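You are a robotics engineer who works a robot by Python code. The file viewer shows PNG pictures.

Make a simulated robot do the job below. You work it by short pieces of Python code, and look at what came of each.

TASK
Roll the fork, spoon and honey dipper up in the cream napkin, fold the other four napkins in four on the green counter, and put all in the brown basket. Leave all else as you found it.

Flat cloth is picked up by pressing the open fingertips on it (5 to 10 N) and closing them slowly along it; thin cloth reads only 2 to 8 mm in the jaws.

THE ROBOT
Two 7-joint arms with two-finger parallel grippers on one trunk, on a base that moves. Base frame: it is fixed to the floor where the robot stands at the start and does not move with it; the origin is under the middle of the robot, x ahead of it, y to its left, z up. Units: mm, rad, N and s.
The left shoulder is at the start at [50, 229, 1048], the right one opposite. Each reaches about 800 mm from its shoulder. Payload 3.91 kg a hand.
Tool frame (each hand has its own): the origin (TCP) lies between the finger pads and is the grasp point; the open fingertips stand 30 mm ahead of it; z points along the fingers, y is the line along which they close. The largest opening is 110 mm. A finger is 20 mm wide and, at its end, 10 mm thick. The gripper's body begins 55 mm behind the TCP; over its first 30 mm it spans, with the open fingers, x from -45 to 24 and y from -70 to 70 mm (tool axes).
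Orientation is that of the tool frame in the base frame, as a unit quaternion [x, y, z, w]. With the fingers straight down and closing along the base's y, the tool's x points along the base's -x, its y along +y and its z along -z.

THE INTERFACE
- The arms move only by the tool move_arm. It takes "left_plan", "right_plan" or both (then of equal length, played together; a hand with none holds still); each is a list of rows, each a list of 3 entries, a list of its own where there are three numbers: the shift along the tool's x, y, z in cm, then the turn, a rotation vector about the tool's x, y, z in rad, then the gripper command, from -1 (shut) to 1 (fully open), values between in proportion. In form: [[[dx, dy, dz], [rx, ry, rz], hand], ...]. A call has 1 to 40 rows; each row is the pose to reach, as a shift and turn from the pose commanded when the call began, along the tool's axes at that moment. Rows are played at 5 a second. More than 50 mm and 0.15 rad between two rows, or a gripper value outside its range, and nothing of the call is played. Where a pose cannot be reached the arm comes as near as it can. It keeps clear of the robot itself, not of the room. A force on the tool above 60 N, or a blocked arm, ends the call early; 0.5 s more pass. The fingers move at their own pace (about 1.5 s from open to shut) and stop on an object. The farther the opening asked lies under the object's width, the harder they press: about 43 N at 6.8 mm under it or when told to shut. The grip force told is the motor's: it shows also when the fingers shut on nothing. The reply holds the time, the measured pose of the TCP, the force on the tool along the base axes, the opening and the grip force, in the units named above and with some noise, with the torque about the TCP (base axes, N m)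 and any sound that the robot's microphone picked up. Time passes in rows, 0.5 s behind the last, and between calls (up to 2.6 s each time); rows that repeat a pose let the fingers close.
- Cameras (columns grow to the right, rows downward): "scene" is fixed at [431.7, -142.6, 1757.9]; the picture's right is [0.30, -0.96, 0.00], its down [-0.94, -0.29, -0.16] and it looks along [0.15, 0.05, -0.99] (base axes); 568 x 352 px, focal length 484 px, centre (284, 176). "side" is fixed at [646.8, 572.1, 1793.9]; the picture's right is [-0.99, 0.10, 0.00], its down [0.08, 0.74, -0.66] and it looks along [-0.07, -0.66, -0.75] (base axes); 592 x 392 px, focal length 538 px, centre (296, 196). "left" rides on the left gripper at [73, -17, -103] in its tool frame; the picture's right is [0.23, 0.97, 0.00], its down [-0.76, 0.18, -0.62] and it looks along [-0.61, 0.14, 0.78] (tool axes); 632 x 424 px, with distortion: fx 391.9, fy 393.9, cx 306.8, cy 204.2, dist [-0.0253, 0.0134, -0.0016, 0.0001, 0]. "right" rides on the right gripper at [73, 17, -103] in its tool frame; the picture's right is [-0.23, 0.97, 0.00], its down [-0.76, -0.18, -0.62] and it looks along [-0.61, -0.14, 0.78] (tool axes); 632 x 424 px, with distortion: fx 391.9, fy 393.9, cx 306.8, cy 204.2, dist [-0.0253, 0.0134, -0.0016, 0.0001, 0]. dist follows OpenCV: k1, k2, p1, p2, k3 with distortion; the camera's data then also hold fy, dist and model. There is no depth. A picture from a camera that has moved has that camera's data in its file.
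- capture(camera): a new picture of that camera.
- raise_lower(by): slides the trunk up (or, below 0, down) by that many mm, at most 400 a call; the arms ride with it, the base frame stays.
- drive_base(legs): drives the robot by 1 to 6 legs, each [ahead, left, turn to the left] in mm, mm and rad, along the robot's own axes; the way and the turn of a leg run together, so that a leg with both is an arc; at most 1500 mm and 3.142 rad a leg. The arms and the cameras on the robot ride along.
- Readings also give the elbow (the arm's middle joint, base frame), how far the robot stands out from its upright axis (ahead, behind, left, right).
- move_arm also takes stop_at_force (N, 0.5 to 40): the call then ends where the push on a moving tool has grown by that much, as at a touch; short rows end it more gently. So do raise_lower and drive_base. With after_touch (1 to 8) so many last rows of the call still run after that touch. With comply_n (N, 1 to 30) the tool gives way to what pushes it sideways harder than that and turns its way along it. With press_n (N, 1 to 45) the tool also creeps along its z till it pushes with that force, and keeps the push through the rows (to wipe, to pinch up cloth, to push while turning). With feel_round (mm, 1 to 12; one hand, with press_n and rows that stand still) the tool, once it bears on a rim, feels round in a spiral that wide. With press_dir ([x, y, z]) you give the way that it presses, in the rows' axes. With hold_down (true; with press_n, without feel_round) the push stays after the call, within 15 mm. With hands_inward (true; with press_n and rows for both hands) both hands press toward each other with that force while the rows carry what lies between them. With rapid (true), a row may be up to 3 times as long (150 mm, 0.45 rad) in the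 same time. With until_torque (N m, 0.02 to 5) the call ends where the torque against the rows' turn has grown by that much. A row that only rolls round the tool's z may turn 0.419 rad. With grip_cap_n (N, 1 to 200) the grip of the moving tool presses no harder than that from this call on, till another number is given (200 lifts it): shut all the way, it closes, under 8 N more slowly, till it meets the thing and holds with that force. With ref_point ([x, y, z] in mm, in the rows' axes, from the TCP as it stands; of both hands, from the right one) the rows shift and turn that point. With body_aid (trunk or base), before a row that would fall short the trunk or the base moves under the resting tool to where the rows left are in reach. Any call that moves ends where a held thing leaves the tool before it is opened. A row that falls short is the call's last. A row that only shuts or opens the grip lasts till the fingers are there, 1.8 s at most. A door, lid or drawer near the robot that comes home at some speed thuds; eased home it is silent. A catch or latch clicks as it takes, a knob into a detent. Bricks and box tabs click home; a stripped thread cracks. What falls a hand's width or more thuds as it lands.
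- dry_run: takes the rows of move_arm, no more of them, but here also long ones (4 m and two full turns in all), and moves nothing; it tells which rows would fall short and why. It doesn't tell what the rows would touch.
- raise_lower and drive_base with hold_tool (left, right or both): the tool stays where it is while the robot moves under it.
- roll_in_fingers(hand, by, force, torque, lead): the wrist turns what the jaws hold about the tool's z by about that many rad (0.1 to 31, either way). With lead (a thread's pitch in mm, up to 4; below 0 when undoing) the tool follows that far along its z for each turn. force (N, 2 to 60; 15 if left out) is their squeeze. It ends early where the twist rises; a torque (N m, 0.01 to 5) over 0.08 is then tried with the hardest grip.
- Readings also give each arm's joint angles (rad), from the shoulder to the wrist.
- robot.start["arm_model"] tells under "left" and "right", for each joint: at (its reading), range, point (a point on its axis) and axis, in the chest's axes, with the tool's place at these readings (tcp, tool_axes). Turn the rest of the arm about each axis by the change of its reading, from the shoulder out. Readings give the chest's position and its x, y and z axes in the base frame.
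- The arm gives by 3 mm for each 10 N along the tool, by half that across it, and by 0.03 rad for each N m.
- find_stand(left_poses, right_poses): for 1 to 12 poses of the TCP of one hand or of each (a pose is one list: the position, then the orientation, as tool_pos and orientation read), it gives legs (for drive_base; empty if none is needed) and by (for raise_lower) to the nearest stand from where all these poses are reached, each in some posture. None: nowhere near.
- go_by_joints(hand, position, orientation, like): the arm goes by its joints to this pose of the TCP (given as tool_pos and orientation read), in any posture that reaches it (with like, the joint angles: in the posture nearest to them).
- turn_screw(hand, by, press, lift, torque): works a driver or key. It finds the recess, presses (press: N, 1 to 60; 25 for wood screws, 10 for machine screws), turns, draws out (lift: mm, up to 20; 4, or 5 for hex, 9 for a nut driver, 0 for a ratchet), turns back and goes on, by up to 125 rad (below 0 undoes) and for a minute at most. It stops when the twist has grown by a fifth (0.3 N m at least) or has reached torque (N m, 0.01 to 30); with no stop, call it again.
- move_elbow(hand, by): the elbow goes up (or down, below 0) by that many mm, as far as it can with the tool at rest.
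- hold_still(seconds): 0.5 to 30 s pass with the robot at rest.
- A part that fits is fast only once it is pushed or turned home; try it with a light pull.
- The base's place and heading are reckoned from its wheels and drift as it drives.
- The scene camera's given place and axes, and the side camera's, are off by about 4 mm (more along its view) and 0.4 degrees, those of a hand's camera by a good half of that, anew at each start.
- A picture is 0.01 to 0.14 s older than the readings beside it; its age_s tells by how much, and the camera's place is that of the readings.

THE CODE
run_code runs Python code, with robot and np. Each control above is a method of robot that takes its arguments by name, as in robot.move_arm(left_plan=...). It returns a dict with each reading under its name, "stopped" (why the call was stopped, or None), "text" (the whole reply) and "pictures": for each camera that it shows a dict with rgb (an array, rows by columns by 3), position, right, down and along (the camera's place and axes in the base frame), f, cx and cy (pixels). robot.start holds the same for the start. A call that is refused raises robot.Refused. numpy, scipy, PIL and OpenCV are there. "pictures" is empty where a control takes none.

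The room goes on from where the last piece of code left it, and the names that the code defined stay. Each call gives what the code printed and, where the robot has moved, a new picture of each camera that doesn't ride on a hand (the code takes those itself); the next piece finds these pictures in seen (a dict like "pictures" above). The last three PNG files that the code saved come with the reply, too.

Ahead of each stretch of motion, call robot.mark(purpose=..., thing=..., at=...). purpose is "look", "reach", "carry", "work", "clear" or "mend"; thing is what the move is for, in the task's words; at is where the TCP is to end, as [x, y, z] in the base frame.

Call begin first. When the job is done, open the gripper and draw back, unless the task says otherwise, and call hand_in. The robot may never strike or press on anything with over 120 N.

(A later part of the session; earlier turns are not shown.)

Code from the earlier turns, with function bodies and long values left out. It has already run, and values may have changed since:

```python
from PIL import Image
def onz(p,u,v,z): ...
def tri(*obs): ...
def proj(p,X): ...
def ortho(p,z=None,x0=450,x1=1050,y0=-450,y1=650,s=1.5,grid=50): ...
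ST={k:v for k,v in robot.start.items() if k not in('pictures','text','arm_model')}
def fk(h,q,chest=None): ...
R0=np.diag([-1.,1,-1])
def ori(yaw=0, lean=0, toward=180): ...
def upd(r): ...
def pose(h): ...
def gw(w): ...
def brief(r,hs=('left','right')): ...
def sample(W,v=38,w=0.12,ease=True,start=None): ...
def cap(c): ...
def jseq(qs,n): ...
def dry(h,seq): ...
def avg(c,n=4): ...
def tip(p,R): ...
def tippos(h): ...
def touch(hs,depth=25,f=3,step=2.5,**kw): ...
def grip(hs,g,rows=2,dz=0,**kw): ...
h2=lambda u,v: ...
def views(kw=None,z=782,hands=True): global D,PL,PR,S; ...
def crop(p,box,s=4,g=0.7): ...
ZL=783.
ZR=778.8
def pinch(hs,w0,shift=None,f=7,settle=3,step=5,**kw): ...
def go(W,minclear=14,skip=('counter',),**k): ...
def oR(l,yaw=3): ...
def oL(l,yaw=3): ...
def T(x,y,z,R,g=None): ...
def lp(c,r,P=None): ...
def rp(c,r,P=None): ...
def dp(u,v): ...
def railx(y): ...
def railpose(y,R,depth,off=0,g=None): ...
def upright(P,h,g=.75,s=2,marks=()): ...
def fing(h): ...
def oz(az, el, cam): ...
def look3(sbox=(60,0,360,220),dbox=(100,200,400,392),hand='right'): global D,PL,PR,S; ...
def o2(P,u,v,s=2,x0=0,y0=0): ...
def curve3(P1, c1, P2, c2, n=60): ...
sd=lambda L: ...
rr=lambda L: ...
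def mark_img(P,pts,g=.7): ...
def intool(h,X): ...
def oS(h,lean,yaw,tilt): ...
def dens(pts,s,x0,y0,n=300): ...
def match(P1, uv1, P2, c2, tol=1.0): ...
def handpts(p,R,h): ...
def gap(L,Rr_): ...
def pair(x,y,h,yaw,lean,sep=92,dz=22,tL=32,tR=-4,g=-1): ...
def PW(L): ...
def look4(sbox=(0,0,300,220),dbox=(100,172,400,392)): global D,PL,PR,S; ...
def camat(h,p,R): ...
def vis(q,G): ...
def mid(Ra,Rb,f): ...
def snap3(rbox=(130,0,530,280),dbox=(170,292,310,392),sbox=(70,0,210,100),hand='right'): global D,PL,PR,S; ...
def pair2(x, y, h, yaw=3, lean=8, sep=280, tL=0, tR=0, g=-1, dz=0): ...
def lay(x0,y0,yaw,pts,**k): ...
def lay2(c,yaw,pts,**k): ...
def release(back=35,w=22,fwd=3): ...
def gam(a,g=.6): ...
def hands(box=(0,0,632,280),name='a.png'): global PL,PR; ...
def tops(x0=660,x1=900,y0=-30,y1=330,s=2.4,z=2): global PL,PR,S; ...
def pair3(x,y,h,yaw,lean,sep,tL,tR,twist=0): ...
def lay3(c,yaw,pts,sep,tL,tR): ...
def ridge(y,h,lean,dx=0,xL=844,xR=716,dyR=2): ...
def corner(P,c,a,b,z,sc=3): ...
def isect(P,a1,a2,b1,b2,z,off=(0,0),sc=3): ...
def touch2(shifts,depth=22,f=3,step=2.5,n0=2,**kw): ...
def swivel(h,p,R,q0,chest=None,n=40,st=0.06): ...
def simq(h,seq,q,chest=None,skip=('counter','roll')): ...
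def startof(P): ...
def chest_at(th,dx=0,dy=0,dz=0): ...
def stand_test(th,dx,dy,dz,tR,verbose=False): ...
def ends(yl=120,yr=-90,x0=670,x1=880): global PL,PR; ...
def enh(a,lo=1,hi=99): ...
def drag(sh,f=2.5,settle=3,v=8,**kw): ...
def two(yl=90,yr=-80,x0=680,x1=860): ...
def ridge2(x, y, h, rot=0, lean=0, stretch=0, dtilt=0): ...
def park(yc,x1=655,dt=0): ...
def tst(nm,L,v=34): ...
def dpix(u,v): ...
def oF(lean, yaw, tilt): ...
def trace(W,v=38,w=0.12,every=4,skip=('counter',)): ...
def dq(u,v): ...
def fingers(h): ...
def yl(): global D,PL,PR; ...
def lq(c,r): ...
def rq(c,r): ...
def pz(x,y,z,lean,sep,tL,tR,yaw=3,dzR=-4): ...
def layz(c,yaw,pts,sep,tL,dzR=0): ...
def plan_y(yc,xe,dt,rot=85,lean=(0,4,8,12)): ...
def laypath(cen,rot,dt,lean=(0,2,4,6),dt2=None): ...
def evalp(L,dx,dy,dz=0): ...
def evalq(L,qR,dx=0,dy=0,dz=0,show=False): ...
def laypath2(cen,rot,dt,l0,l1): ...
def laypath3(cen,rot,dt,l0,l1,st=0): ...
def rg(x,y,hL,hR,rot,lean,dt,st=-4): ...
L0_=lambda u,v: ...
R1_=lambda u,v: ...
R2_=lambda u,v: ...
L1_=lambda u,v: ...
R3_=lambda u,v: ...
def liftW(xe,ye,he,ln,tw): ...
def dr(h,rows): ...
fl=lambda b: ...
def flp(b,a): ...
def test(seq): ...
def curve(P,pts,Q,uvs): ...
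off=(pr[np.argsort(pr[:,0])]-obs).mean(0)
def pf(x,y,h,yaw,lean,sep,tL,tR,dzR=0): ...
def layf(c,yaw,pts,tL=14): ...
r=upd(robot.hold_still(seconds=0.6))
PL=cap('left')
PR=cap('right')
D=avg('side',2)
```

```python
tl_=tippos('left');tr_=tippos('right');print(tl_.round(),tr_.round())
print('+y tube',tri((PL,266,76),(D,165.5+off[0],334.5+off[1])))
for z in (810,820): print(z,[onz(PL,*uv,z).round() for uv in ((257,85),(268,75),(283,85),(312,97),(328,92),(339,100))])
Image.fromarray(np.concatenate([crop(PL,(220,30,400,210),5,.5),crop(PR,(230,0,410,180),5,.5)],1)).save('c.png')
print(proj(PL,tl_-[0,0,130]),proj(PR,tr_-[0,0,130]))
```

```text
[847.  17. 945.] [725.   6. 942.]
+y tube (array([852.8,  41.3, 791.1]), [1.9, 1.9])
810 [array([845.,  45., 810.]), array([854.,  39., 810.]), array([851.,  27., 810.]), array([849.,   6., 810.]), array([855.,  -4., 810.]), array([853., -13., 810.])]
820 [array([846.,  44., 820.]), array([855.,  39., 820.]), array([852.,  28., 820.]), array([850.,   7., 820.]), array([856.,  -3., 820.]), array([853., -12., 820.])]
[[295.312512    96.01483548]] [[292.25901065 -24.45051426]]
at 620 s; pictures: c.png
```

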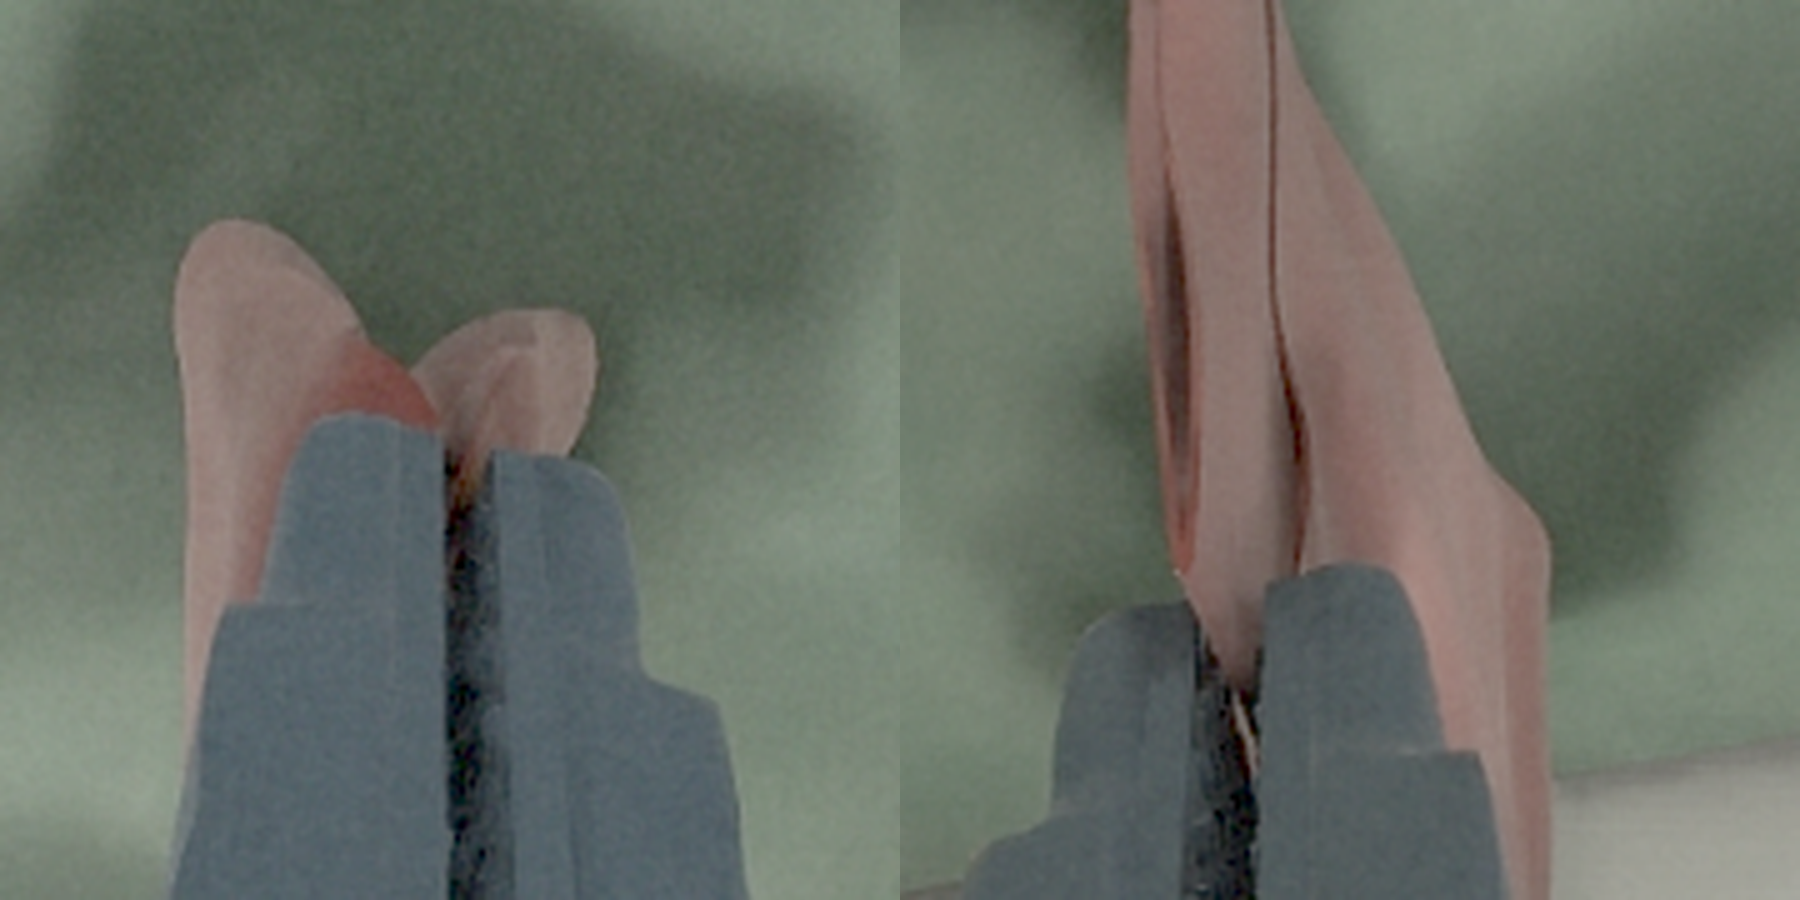

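```python
L=[ridge2(790,-40,163,0,16,-1,-3),ridge2(789,-22,133,0,21,-1,-3),ridge2(786,17,116,0,23,-1,-2),ridge2(783,56,92,0,24,-1,-2),ridge2(779,98,55,0,25,-1,-1),ridge2(776,134,14,0,26,-1,0)]
tst('lay',L,v=28)
robot.mark(purpose='work',thing='red napkin',at=[767,146,822])
r=go(PW(L),v=[26,26,30,28,26,22],minclear=15)
views(dict(x0=660,x1=920,y0=-70,y1=230,s=3,grid=25))
```

```text
lay
   {'clear': (33, 'back', 'hand', 0), 'ikerr': 0.0, 'lim': (0.41, 2, 1), 'el': [573.0, 435.0, 1095.0]}
   {'clear': (47, 'frame', 'upper', 0), 'ikerr': 45.2, 'lim': (0.02, 2, 10), 'el': [482.0, -46.0, 1064.0]}
   right hand would fall short: row 13 (row 13: joint 2 at its end (1 is at the shoulder); short by 9.0 mm and 0.0 rad; the last pose is in reach with the trunk moved by -50.0 mm; with body_aid the robot looks for a place from which 
Traceback (most recent call last):
  File "code312", line 4, in <module>
    r=go(PW(L),v=[26,26,30,28,26,22],minclear=15)
  File "code57", line 7, in go
    if pr['clear'][0]<min(minclear,c0-1): raise RuntimeError('clearance %s %s'%(h,pr))
                                          ^^^^^^^^^^^^^^^^^^^^^^^^^^^^^^^^^^^^^^^^^^^^
RuntimeError: clearance right {'clear': (6, 'roll', 'hand', 13), 'ikerr': np.float64(44.1), 'lim': np.float64(0.02), 'q': [1.08, -0.38, -1.71, 0.76, 0.66, -1.5, 1.0], 'el': [480.0, -46.0, 1062.0]}
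at 620 s; pictures: scene, side
```

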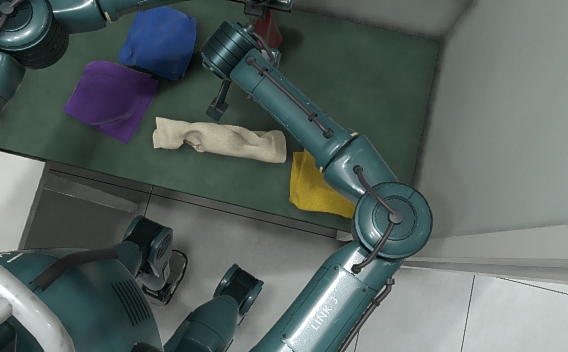

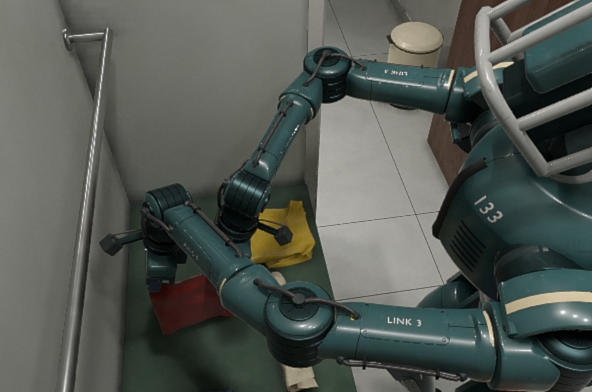

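```python
L=[ridge2(790,-85,163,0,18,-1,-2),ridge2(789,-67,133,0,23,-1,-2),ridge2(786,-28,116,0,24,-1,-2),ridge2(783,11,92,0,24,-1,-2),ridge2(779,53,55,0,23,-1,-1),ridge2(776,89,14,0,22,-1,0)]
tst('lay',L,v=28)
robot.mark(purpose='work',thing='red napkin',at=[767,99,822])
r=go(PW(L),v=[28,26,30,28,26,22],minclear=12)
views(dict(x0=660,x1=920,y0=-110,y1=190,s=3,grid=25))
```

```text
lay
   {'clear': (34, 'back', 'hand', 0), 'ikerr': 0.0, 'lim': (0.26, 2, 2), 'el': [589.0, 391.0, 1098.0]}
   {'clear': (23, 'frame', 'upper', 2), 'ikerr': 0.0, 'lim': (0.14, 2, 13), 'el': [508.0, -89.0, 1108.0]}
   every row is in reach
t 623.5 stopped None
  left [825.2 102.9 825.5] z [ 0.36 -0.32 -0.88] F [-1.2, 0.4, 1.2] open 2.2 gf 8.0 el [ 589.  391. 1097.] q [ 1.22  0.48 -1.67  1.23  1.17 -0.74 -1.87] (49, 'back', 'hand')
  right [704.4  93.7 820.7] z [ 0.38 -0.32 -0.87] F [1.0, 0.6, 0.2] open 3.1 gf 5.9 el [ 507.  -90. 1106.] q [ 1.29 -0.26 -1.96  1.04  0.98 -1.36  1.18] (22, 'roll', 'hand')
  * left joints allow a turn about the tool's z of [1.222, -5.411]
  * right joints allow a turn about the tool's z of [2.269, -2.793]
at 623 s; pictures: scene, side, a.png, b.png
```

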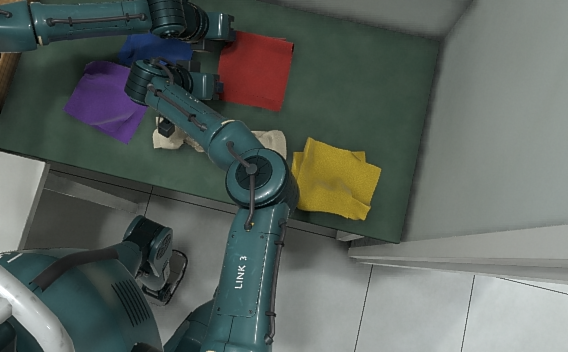

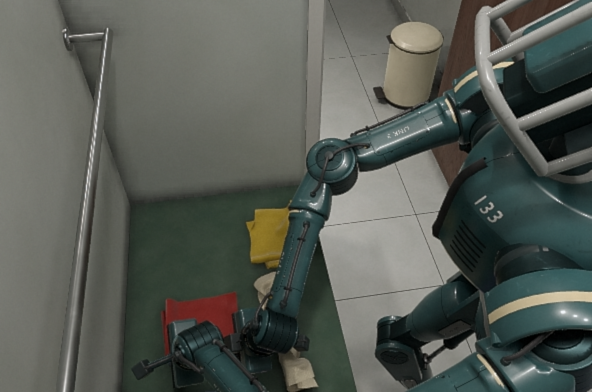

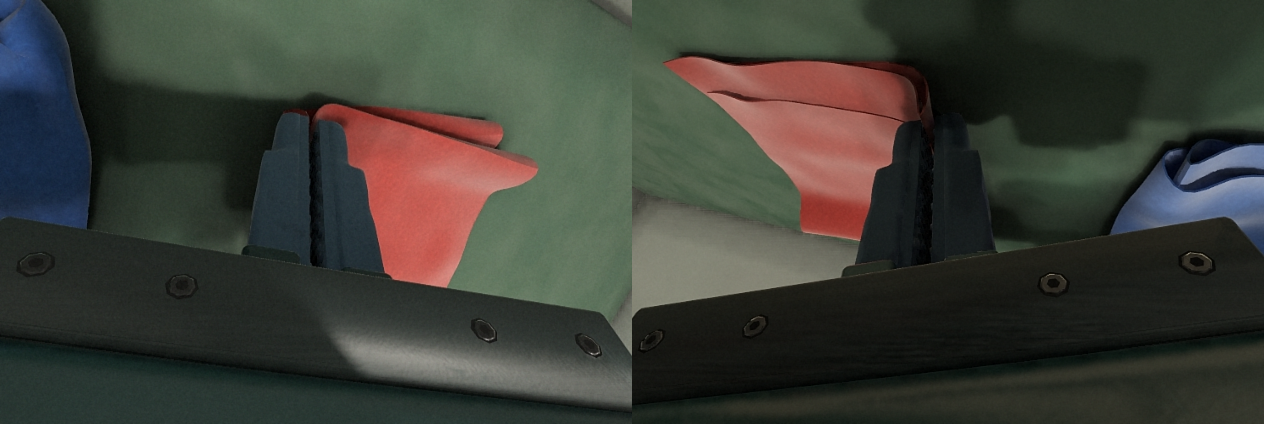

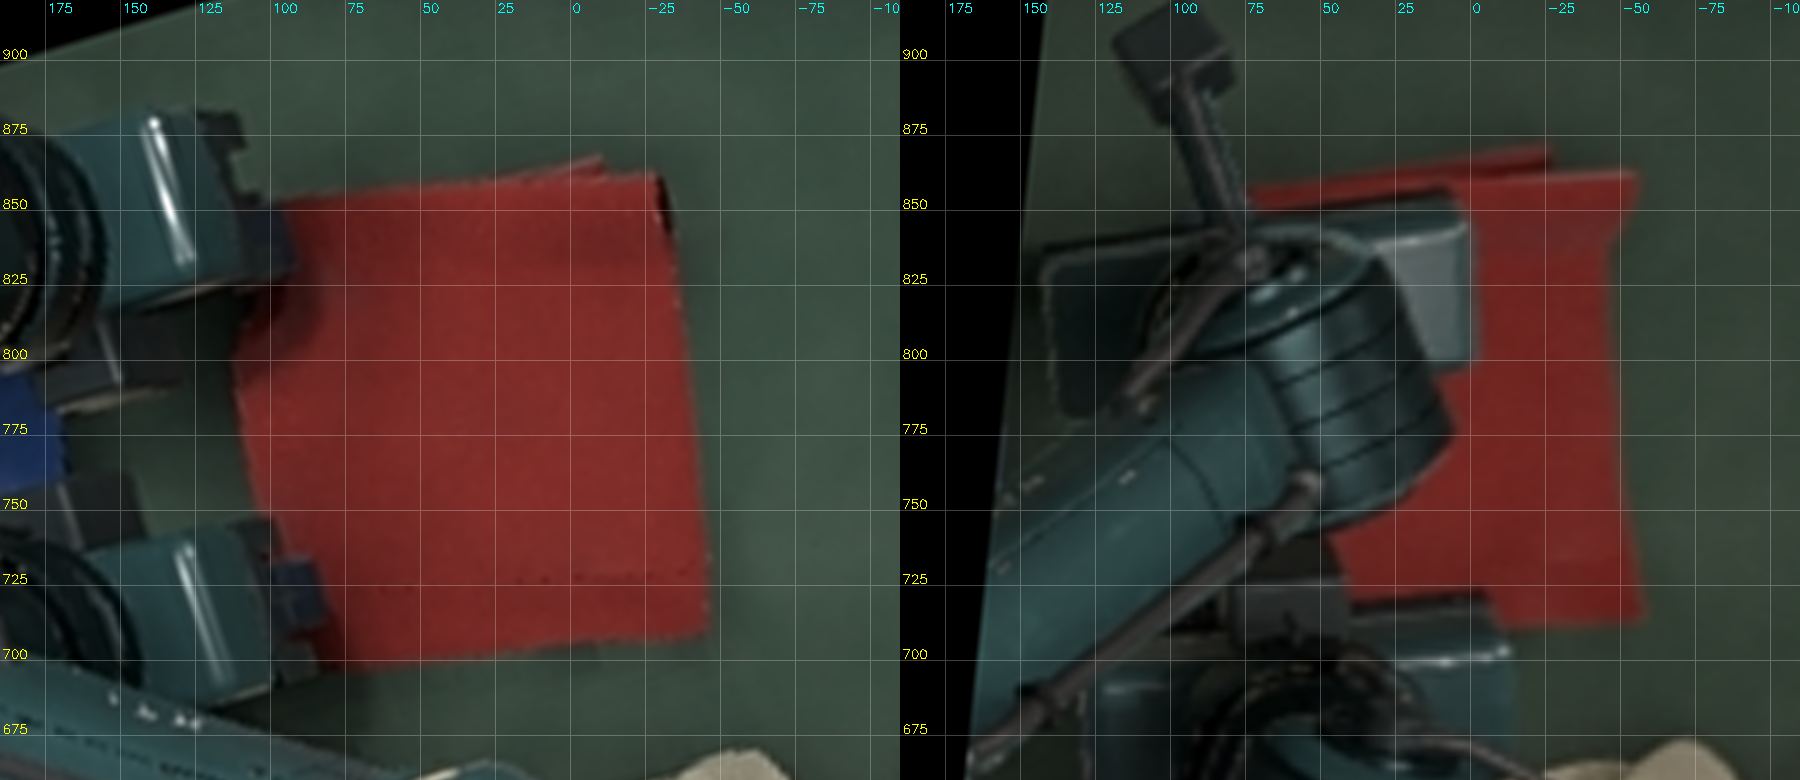

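```python
Rl,Rr=pose('left')[1],pose('right')[1];tl_,tr_=tippos('left'),tippos('right')
W1={'left':[T(*(tl_+[0,2,5]),Rl,gw(22)),T(*(tl_+[-6,20,40]),Rl,gw(30))],'right':[T(*(tr_+[0,2,5]),Rr,gw(22)),T(*(tr_+[-8,12,42]),ridge2(776,89,14,0,15,-1,0)[1][1],gw(30))]}
RBl=oS('left',0,-88,-8)
W2={'left':[T(800,140,ZL+75,mid(Rl,RBl,.5),gw(40)),T(790,165,ZL+72,RBl,gw(48)),T(788,172,ZL+66,RBl,gw(50)),T(786,176,ZL+60,RBl,gw(50))],
    'right':[T(620,70,ZR+95,ori(10,15,170),gw(30)),T(490,0,ZR+85,ori(20,8,170),gw(30)),T(410,-170,ZR+30,ori(30,8,180),gw(30)),T(360,-310,720,ori(40,12,180),gw(30))]}
trace({h:W1[h]+W2[h] for h in W1},v=[8,18,40,40,40,40],every=2)
```

```text
left 1 0 [ 1.24  0.5  -1.67  1.26  1.17 -0.76 -1.87] [ 589.  397. 1102.] (49, 'back', 'hand')
    left 3 0 [ 1.29  0.58 -1.66  1.38  1.19 -0.82 -1.86] [ 587.  421. 1120.] (53, 'back', 'hand')
    left 5 0 [ 1.37  0.6  -1.69  1.46  1.26 -1.02 -1.89] [ 590.  426. 1140.] (65, 'back', 'hand')
    left 7 0 [ 1.4   0.58 -1.71  1.43  1.32 -1.14 -1.95] [ 593.  419. 1147.] (64, 'back', 'hand')
    left 9 0 [ 1.42  0.55 -1.73  1.38  1.36 -1.23 -2.01] [ 598.  408. 1151.] (60, 'back', 'hand')
    left 11 0 [ 1.42  0.55 -1.74  1.38  1.36 -1.24 -2.02] [ 598.  408. 1151.] (60, 'back', 'hand')
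    left 13 0 [ 1.42  0.55 -1.74  1.38  1.36 -1.24 -2.02] [ 597.  410. 1150.] (61, 'back', 'hand')
    left 15 0 [ 1.41  0.56 -1.74  1.38  1.35 -1.23 -2.02] [ 596.  412. 1149.] (61, 'back', 'hand')
    left 17 0 [ 1.41  0.56 -1.74  1.39  1.35 -1.23 -2.02] [ 596.  413. 1148.] (62, 'back', 'hand')
    left 19 0 [ 1.41  0.57 -1.75  1.39  1.35 -1.22 -2.02] [ 595.  414. 1147.] (63, 'back', 'hand')
    left 20 0 [ 1.4   0.57 -1.75  1.39  1.35 -1.22 -2.02] [ 595.  414. 1147.] (63, 'back', 'hand')
  worst (49, 'back', 'hand', 0)
    right 1 0 [ 1.31 -0.24 -1.94  1.08  0.99 -1.37  1.18] [ 509.  -94. 1112.] (34, 'roll', 'hand')
    right 3 0 [ 1.37 -0.15 -1.86  1.24  1.03 -1.37  1.22] [ 516. -122. 1131.] (78, 'roll', 'hand')
    right 5 0 [ 1.43  0.08 -1.78  1.66  1.11 -1.41  1.3 ] [ 512. -193. 1147.] (107, 'part', 'upper')
    right 7 0 [ 1.42  0.23 -1.8   1.96  1.12 -1.42  1.36] [ 498. -240. 1146.] (61, 'frame', 'upper')
    right 9 0 [ 1.42  0.38 -1.86  2.21  1.1  -1.43  1.37] [ 478. -281. 1144.] (21, 'frame', 'upper')
    right 11 0 [ 1.41  0.59 -1.97  2.38  0.98 -1.38  1.29] [ 438. -335. 1146.] (-5, 'frame', 'upper')
    right 13 0 [ 1.42  0.9  -2.14  2.47  0.8  -1.25  1.08] [ 364. -396. 1154.] (67, 'frame', 'upper')
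    right 15 0 [ 1.43  1.2  -2.3   2.45  0.65 -1.07  0.79] [ 276. -431. 1165.] (124, 'frame', 'fore')
    right 17 0 [ 1.42  1.42 -2.42  2.34  0.54 -0.86  0.52] [ 207. -438. 1172.] (89, 'frame', 'hand')
    right 19 0 [ 1.38  1.5  -2.48  2.16  0.47 -0.63  0.37] [ 181. -437. 1173.] (68, 'frame', 'hand')
    right 20 0 [ 1.36  1.5  -2.48  2.12  0.45 -0.58  0.36] [ 181. -437. 1173.] (67, 'frame', 'hand')
  worst (-5, 'frame', 'upper', 11)
every row is in reach
gap 27.2
at 623 s; pictures: scene, side
```

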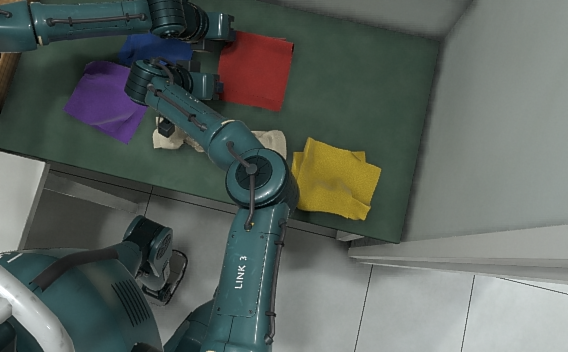

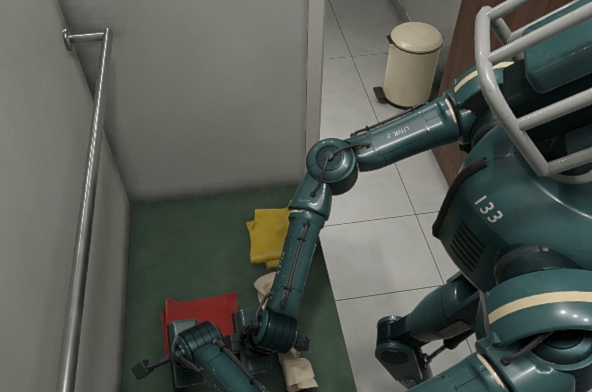

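```python
q0=np.array(ST['right_joint angles'])
P1=T(615,45,ZR+100,ori(10,24,175),gw(30))
S_=sample({'right':W1['right']+[P1]})['right'];q1,o=simq('right',S_,q0);print(q1.round(2),o)
rest=[T(510,-30,ZR+80,ori(20,20,175),gw(30)),T(425,-170,ZR+30,ori(30,15,180),gw(30)),T(370,-290,720,ori(40,20,180),gw(30))]
S2=sample({'right':rest},start={'right':P1[:2]})['right']
for k,q in swivel('right',P1[0],P1[1],q1):
    if k>=0 and k%4==0: print(k,q.round(2),fk('right',q)[2][3].round(),simq('right',S2,q,None,('roll',))[1])
```

```text
[ 1.46  0.22 -1.85  1.93  0.93 -1.38  1.47] {'clear': (64, 'frame', 'upper', 6), 'ikerr': 0.0, 'lim': (0.15, 2, 0), 'el': [500.0, -237.0, 1156.0]}
0 [ 1.46  0.22 -1.85  1.93  0.93 -1.38  1.47] [ 500. -237. 1156.] {'clear': (-8, 'frame', 'upper', 4), 'ikerr': 0.1, 'lim': (0.02, 3, 9), 'el': [192.0, -437.0, 1168.0]}
4 [ 1.33  0.25 -1.72  1.93  0.85 -1.48  1.38] [ 490. -243. 1119.] {'clear': (-1, 'frame', 'upper', 3), 'ikerr': 0.1, 'lim': (0.03, 4, 7), 'el': [185.0, -436.0, 1165.0]}
8 [ 1.2   0.26 -1.6   1.93  0.77 -1.58  1.29] [ 478. -244. 1083.] {'clear': (11, 'frame', 'upper', 3), 'ikerr': 0.1, 'lim': (0.03, 4, 7), 'el': [178.0, -435.0, 1163.0]}
12 [ 1.07  0.26 -1.47  1.93  0.68 -1.66  1.2 ] [ 463. -240. 1050.] {'clear': (28, 'frame', 'upper', 2), 'ikerr': 0.1, 'lim': (0.03, 4, 7), 'el': [173.0, -434.0, 1161.0]}
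16 [ 0.94  0.24 -1.35  1.93  0.58 -1.74  1.09] [ 446. -230. 1018.] {'clear': (48, 'frame', 'upper', 2), 'ikerr': 0.0, 'lim': (0.03, 4, 7), 'el': [169.0, -434.0, 1159.0]}
20 [ 0.82  0.2  -1.24  1.93  0.47 -1.8   0.98] [ 428. -217.  990.] {'clear': (73, 'frame', 'upper', 2), 'ikerr': 0.0, 'lim': (0.03, 4, 7), 'el': [165.0, -433.0, 1157.0]}
24 [ 0.7   0.16 -1.13  1.93  0.36 -1.85  0.86] [ 408. -199.  965.] {'clear': (80, 'frame', 'hand', 13), 'ikerr': 0.0, 'lim': (0.03, 4, 7), 'el': [160.0, -432.0, 1155.0]}
28 [ 0.59  0.1  -1.02  1.93  0.24 -1.89  0.73] [ 388. -177.  944.] {'clear': (80, 'frame', 'hand', 13), 'ikerr': 0.0, 'lim': (0.03, 4, 7), 'el': [154.0, -430.0, 1152.0]}
32 [ 0.49  0.03 -0.93  1.93  0.11 -1.91  0.6 ] [ 368. -153.  928.] {'clear': (80, 'frame', 'hand', 13), 'ikerr': 0.1, 'lim': (0.03, 4, 7), 'el': [141.0, -427.0, 1146.0]}
36 [ 0.4  -0.05 -0.84  1.93 -0.02 -1.92  0.47] [ 347. -125.  916.] {'clear': (80, 'frame', 'hand', 13), 'ikerr': 3.6, 'lim': (0.02, 6, 2), 'el': [94.0, -405.0, 1119.0]}
40 [ 0.31 -0.13 -0.76  1.93 -0.15 -1.91  0.33] [328. -95. 909.] {'clear': (80, 'frame', 'hand', 13), 'ikerr': 2.4, 'lim': (0.02, 6, 2), 'el': [31.0, -342.0, 1061.0]}
at 623 s; pictures: none, as the robot has not moved
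```

```python
robot.mark(purpose='clear',thing='red napkin',at=[760,115,860])
r=go(W1,v=[8,18],minclear=12)
robot.mark(purpose='reach',thing='blue napkin',at=[782,176,878])
W={'left':[T(790,176,ZL+65,RBl,gw(50))],'right':[T(615,45,ZR+100,ori(10,20,175),gw(30))]}
r=go(W,v=34,minclear=15)
PL=avg('left',3);S=avg('scene',4);D=avg('side',3)
Image.fromarray(gam(PL['rgb'])).save('c.png')
kw=dict(x0=680,x1=900,y0=-70,y1=350,s=2.3,grid=25)
Image.fromarray(np.concatenate([gam(ortho(PL,ZL+5,**kw)),gam(ortho(S,785,**kw),.7)],1)).save('a.png')
```

```text
t 625.0 stopped None
  left [819.4 122.9 865.4] z [ 0.36 -0.32 -0.88] F [-1.2, 0.8, 0.2] open 29.1 gf 0.1 el [ 586.  421. 1117.] q [ 1.29  0.58 -1.65  1.38  1.18 -0.82 -1.85] (53, 'back', 'hand')
  right [696.8 102.3 864.3] z [ 0.37 -0.21 -0.9 ] F [0.9, 1.0, 0.3] open 28.8 gf 0.0 el [ 516. -120. 1132.] q [ 1.38 -0.16 -1.88  1.24  1.04 -1.36  1.23] (75, 'roll', 'hand')
  * left joints allow a turn about the tool's z of [1.222, -5.585]
  * right joints allow a turn about the tool's z of [2.094, -3.142]
t 626.8 stopped None
  left [785.8 176.1 877.9] z [ 0.14  0.   -0.99] F [-0.3, -0.1, 0.1] open 51.1 gf 0.1 el [ 596.  414. 1150.] q [ 1.42  0.56 -1.75  1.38  1.35 -1.23 -2.02] (60, 'back', 'hand')
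  right [604.5  45.9 907.4] z [ 0.34 -0.03 -0.94] F [1.0, 1.2, 0.6] open 28.8 gf 0.1 el [ 500. -238. 1158.] q [ 1.46  0.22 -1.83  1.89  1.02 -1.36  1.41] (63, 'frame', 'upper')
  * left joints allow a turn about the tool's z of [0.873, -5.061]
  * right joints allow a turn about the tool's z of [2.618, -4.712]
at 627 s; pictures: scene, side, c.png, a.png
```

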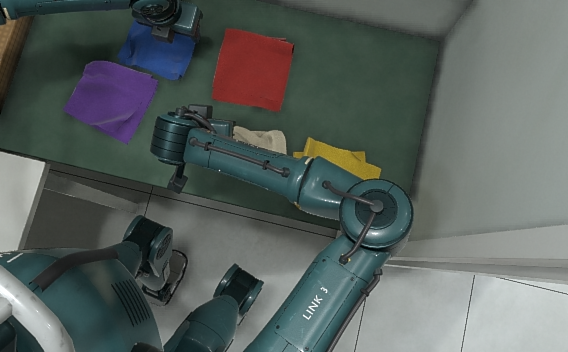

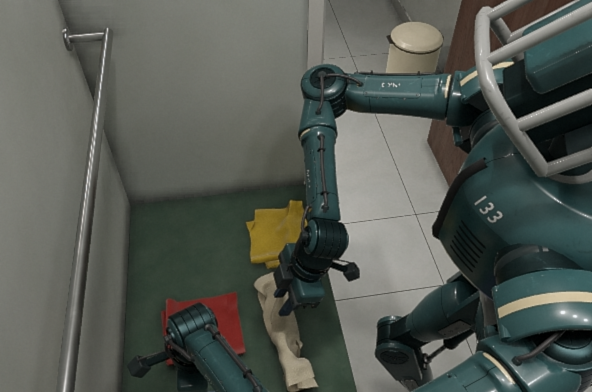

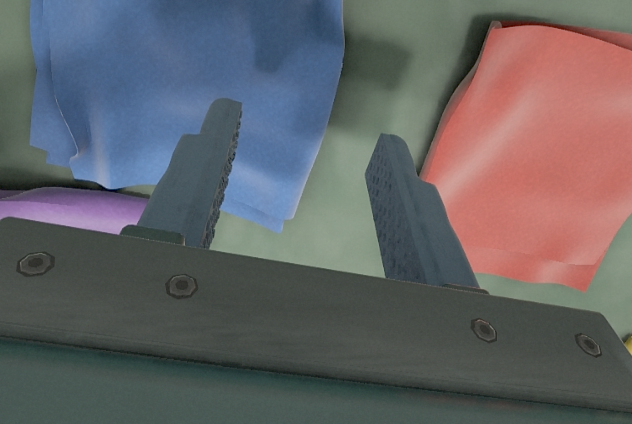

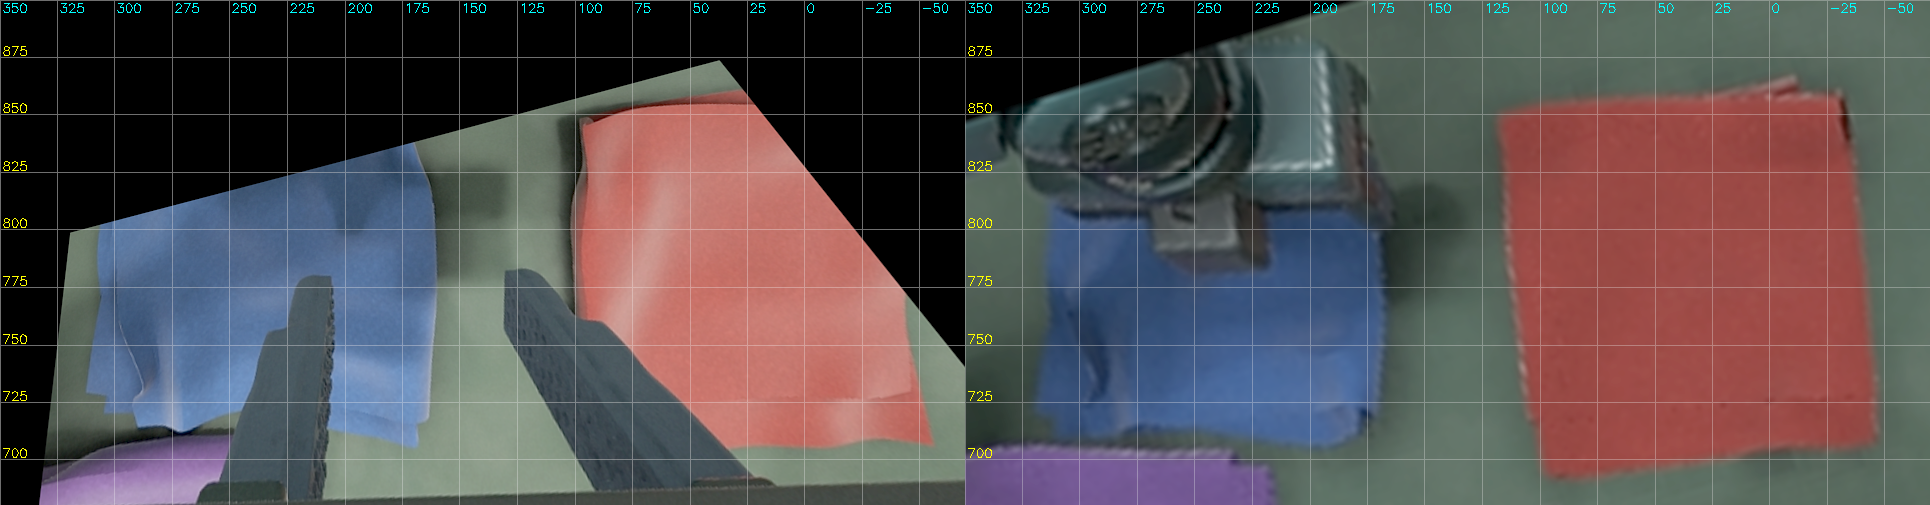

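```python
robot.mark(purpose='clear',thing='red napkin',at=[604,46,907])
r=upd(robot.move_elbow(hand='right',by=-135));brief(r,['right'])
RBl=ori(0,5,270)@R0.T@oS('left',0,-89,-6)
W={'right':[T(535,-50,ZR+85,ori(15,10,175),gw(30)),T(445,-190,ZR+45,ori(25,10,180),gw(30)),T(372,-290,725,ori(35,18,180),gw(30))],
   'left':[T(786,174,ZL+48,mid(pose('left')[1],RBl,.5),gw(44)),T(784,173,ZL+36,RBl,gw(38)),T(783,172.5,ZL+28,RBl,gw(36))]}
trace(W,v=40,every=3)
```

```text
t 628.2 stopped None
  right [604.6  46.4 906.4] z [ 0.34 -0.03 -0.94] F [1.0, 1.3, 0.6] open 28.8 gf 0.2 el [ 456. -231. 1033.] q [ 1.    0.23 -1.37  1.89  0.7  -1.72  1.11] (73, 'frame', 'upper')
    right 2 0 [ 0.94  0.52 -1.33  2.13  0.85 -1.72  1.02] [ 408. -307. 1034.] (35, 'frame', 'upper')
    right 5 0 [ 0.83  0.95 -1.34  2.36  0.85 -1.53  0.8 ] [ 309. -394. 1067.] (96, 'frame', 'fore')
    right 8 0 [ 0.67  1.37 -1.42  2.4   0.7  -1.12  0.54] [ 204. -433. 1134.] (92, 'frame', 'hand')
    right 11 0 [ 0.47  1.51 -1.57  2.21  0.3  -0.66  0.56] [ 168. -434. 1162.] (71, 'frame', 'hand')
    right 12 0 [ 0.45  1.51 -1.58  2.17  0.23 -0.61  0.59] [ 167. -434. 1160.] (73, 'frame', 'hand')
  worst (35, 'frame', 'upper', 2)
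    left 2 0 [ 1.4   0.53 -1.76  1.34  1.35 -1.24 -2.03] [ 598.  403. 1144.] (61, 'back', 'hand')
    left 5 0 [ 1.39  0.49 -1.78  1.31  1.35 -1.25 -2.04] [ 600.  393. 1139.] (61, 'back', 'hand')
    left 8 0 [ 1.38  0.47 -1.79  1.28  1.34 -1.26 -2.04] [ 601.  387. 1136.] (61, 'back', 'hand')
    left 11 0 [ 1.37  0.47 -1.79  1.27  1.34 -1.25 -2.04] [ 600.  386. 1134.] (61, 'back', 'hand')
    left 12 0 [ 1.37  0.47 -1.79  1.27  1.34 -1.25 -2.04] [ 600.  385. 1133.] (61, 'back', 'hand')
  worst (60, 'back', 'hand', 0)
every row is in reach
gap 124.3
at 628 s; pictures: scene, side
```

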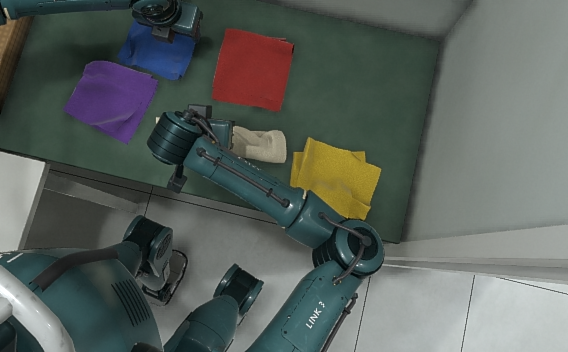

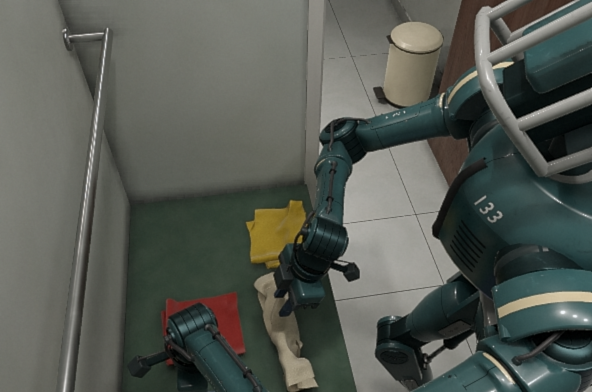

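```python
W['right']=[T(545,-45,ZR+80,ori(15,16,178),gw(30)),T(452,-190,ZR+42,ori(25,12,180),gw(30)),T(372,-290,725,ori(35,18,180),gw(30))]
robot.mark(purpose='reach',thing='blue napkin',at=[780,170,841])
r=go(W,v=36,minclear=25)
PL=avg('left',3);S=avg('scene',4);D=avg('side',3)
Image.fromarray(gam(PL['rgb'])).save('c.png')
kw=dict(x0=480,x1=900,y0=-300,y1=420,s=2.3,grid=50)
Image.fromarray(gam(ortho(S,785,**kw),.7)).save('a.png');print(tippos('left'))
```

```text
t 631.6 stopped None
  right [ 362.4 -289.8  753. ] z [ 0.31  0.   -0.95] F [0.8, 1.1, 0.6] open 28.8 gf 0.1 el [ 167. -434. 1160.] q [ 0.43  1.51 -1.56  2.17  0.23 -0.61  0.59] (73, 'frame', 'hand')
  left [779.5 169.9 840.5] z [ 0.11  0.09 -0.99] F [-0.3, 0.0, 0.2] open 38.1 gf 0.1 el [ 600.  386. 1132.] q [ 1.36  0.47 -1.78  1.27  1.33 -1.25 -2.04] (61, 'back', 'hand')
  * left joints allow a turn about the tool's z of [0.873, -5.934]
  * right joints allow a turn about the tool's z of [2.443, -3.665]
[782.65333798 172.49525477 810.77928143]
at 632 s; pictures: scene, side, c.png, a.png
```

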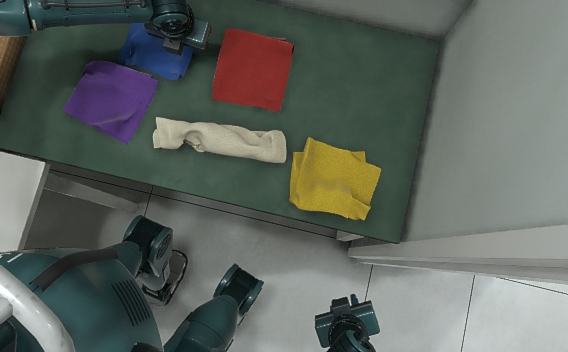

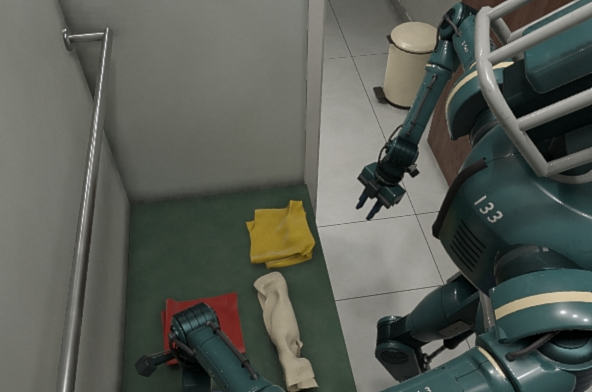

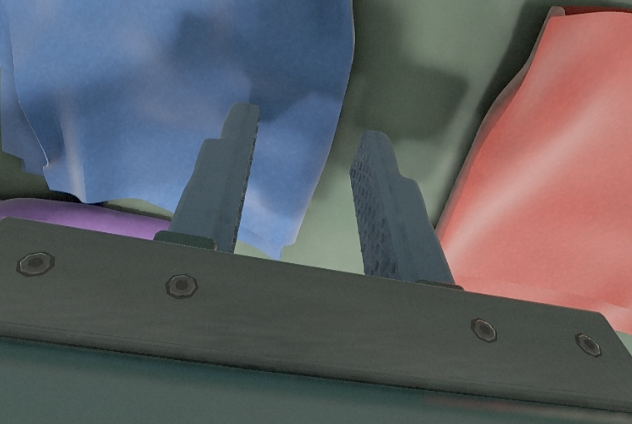

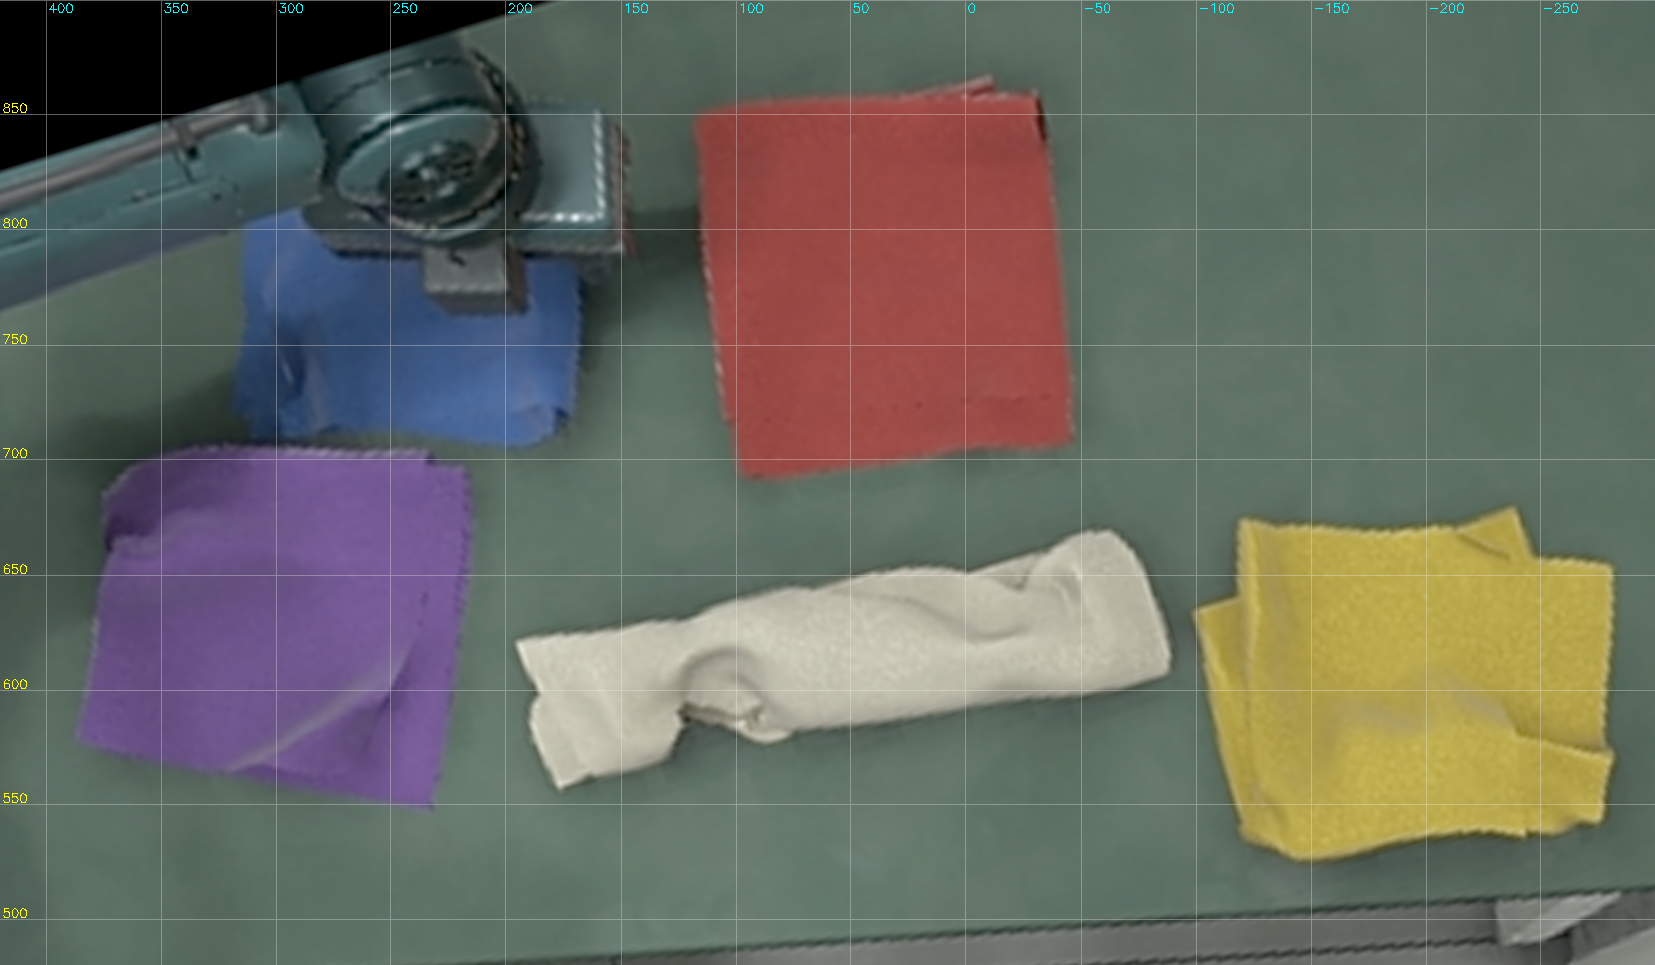

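```python
print([onz(PL,*uv,ZL+9).round() for uv in ((352,40),(343,90),(335,130),(320,180),(297,240))])
robot.mark(purpose='reach',thing='blue napkin',at=[780,170,815])
r=touch2({'left':[0,0]},depth=30,step=3)
PL=avg('left',3);Image.fromarray(crop(PL,(120,0,500,280),3,.55)).save('a.png')
```

```text
[array([819., 165., 792.]), array([800., 163., 792.]), array([783., 161., 792.]), array([758., 161., 792.]), array([722., 163., 792.])]
t 634.1 stopped stopped in row 10 (left hand): the force on the tool changed by as much as was asked; the commanded pose now lies on the row's line, as far along as the tool got
  left [779.8 169.5 816.6] z [ 0.1   0.09 -0.99] F [-0.6, -0.1, 0.7] open 38.1 gf 0.0 el [ 598.  380. 1118.] q [ 1.32  0.45 -1.78  1.22  1.31 -1.21 -2.05] (60, 'roll', 'hand')
  * left joints allow a turn about the tool's z of [0.873, -5.236]
  * stopped in row 10 (left hand) the force on the tool changed by as much as was asked; the commanded pose now lies on the row's line, as far along as the tool got
  tips [array([782.9, 172.1, 786.9])]
at 634 s; pictures: scene, side, a.png
```

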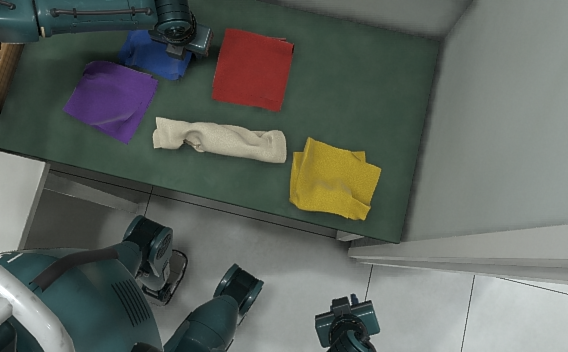

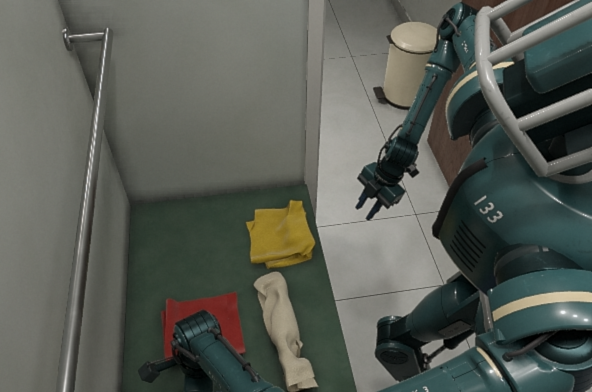

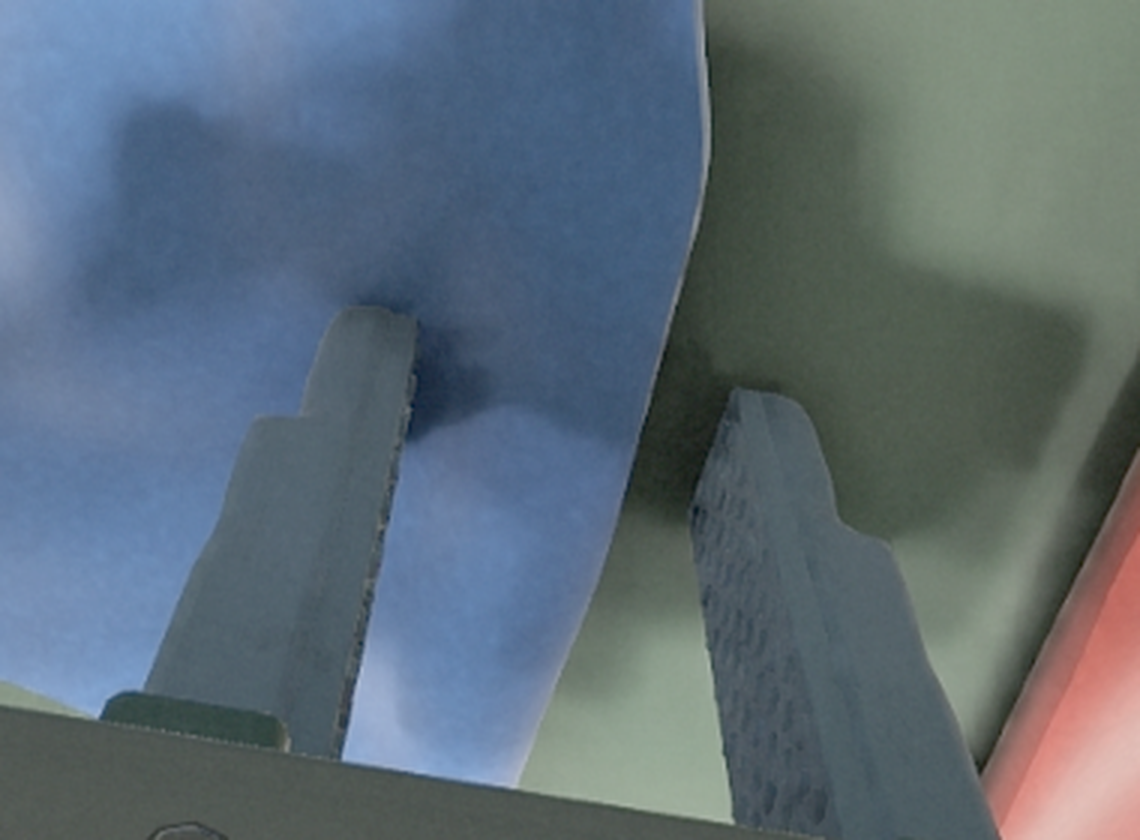

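```python
robot.mark(purpose='reach',thing='blue napkin',at=[780,182,816])
r=pinch(['left'],38,shift=[0,12,0],f=5,settle=2,step=5)
PL=avg('left',3);Image.fromarray(crop(PL,(60,0,500,280),3,.55)).save('a.png')
```

```text
t 636.4 stopped None
  left [780.  180.7 817.2] z [ 0.1   0.08 -0.99] F [-0.3, -2.2, 6.4] open 7.4 gf 35.9 el [ 596.  389. 1119.] q [ 1.31  0.48 -1.78  1.24  1.31 -1.21 -2.07] (60, 'back', 'hand')
  * left_mean force [-0.25, -2.13, 6.46]
  * right_mean force [0.85, 1.18, 0.79]
  * left joints allow a turn about the tool's z of [0.873, -5.236]
  tips [array([783. , 183.2, 787.5])]
at 636 s; pictures: scene, side, a.png
```

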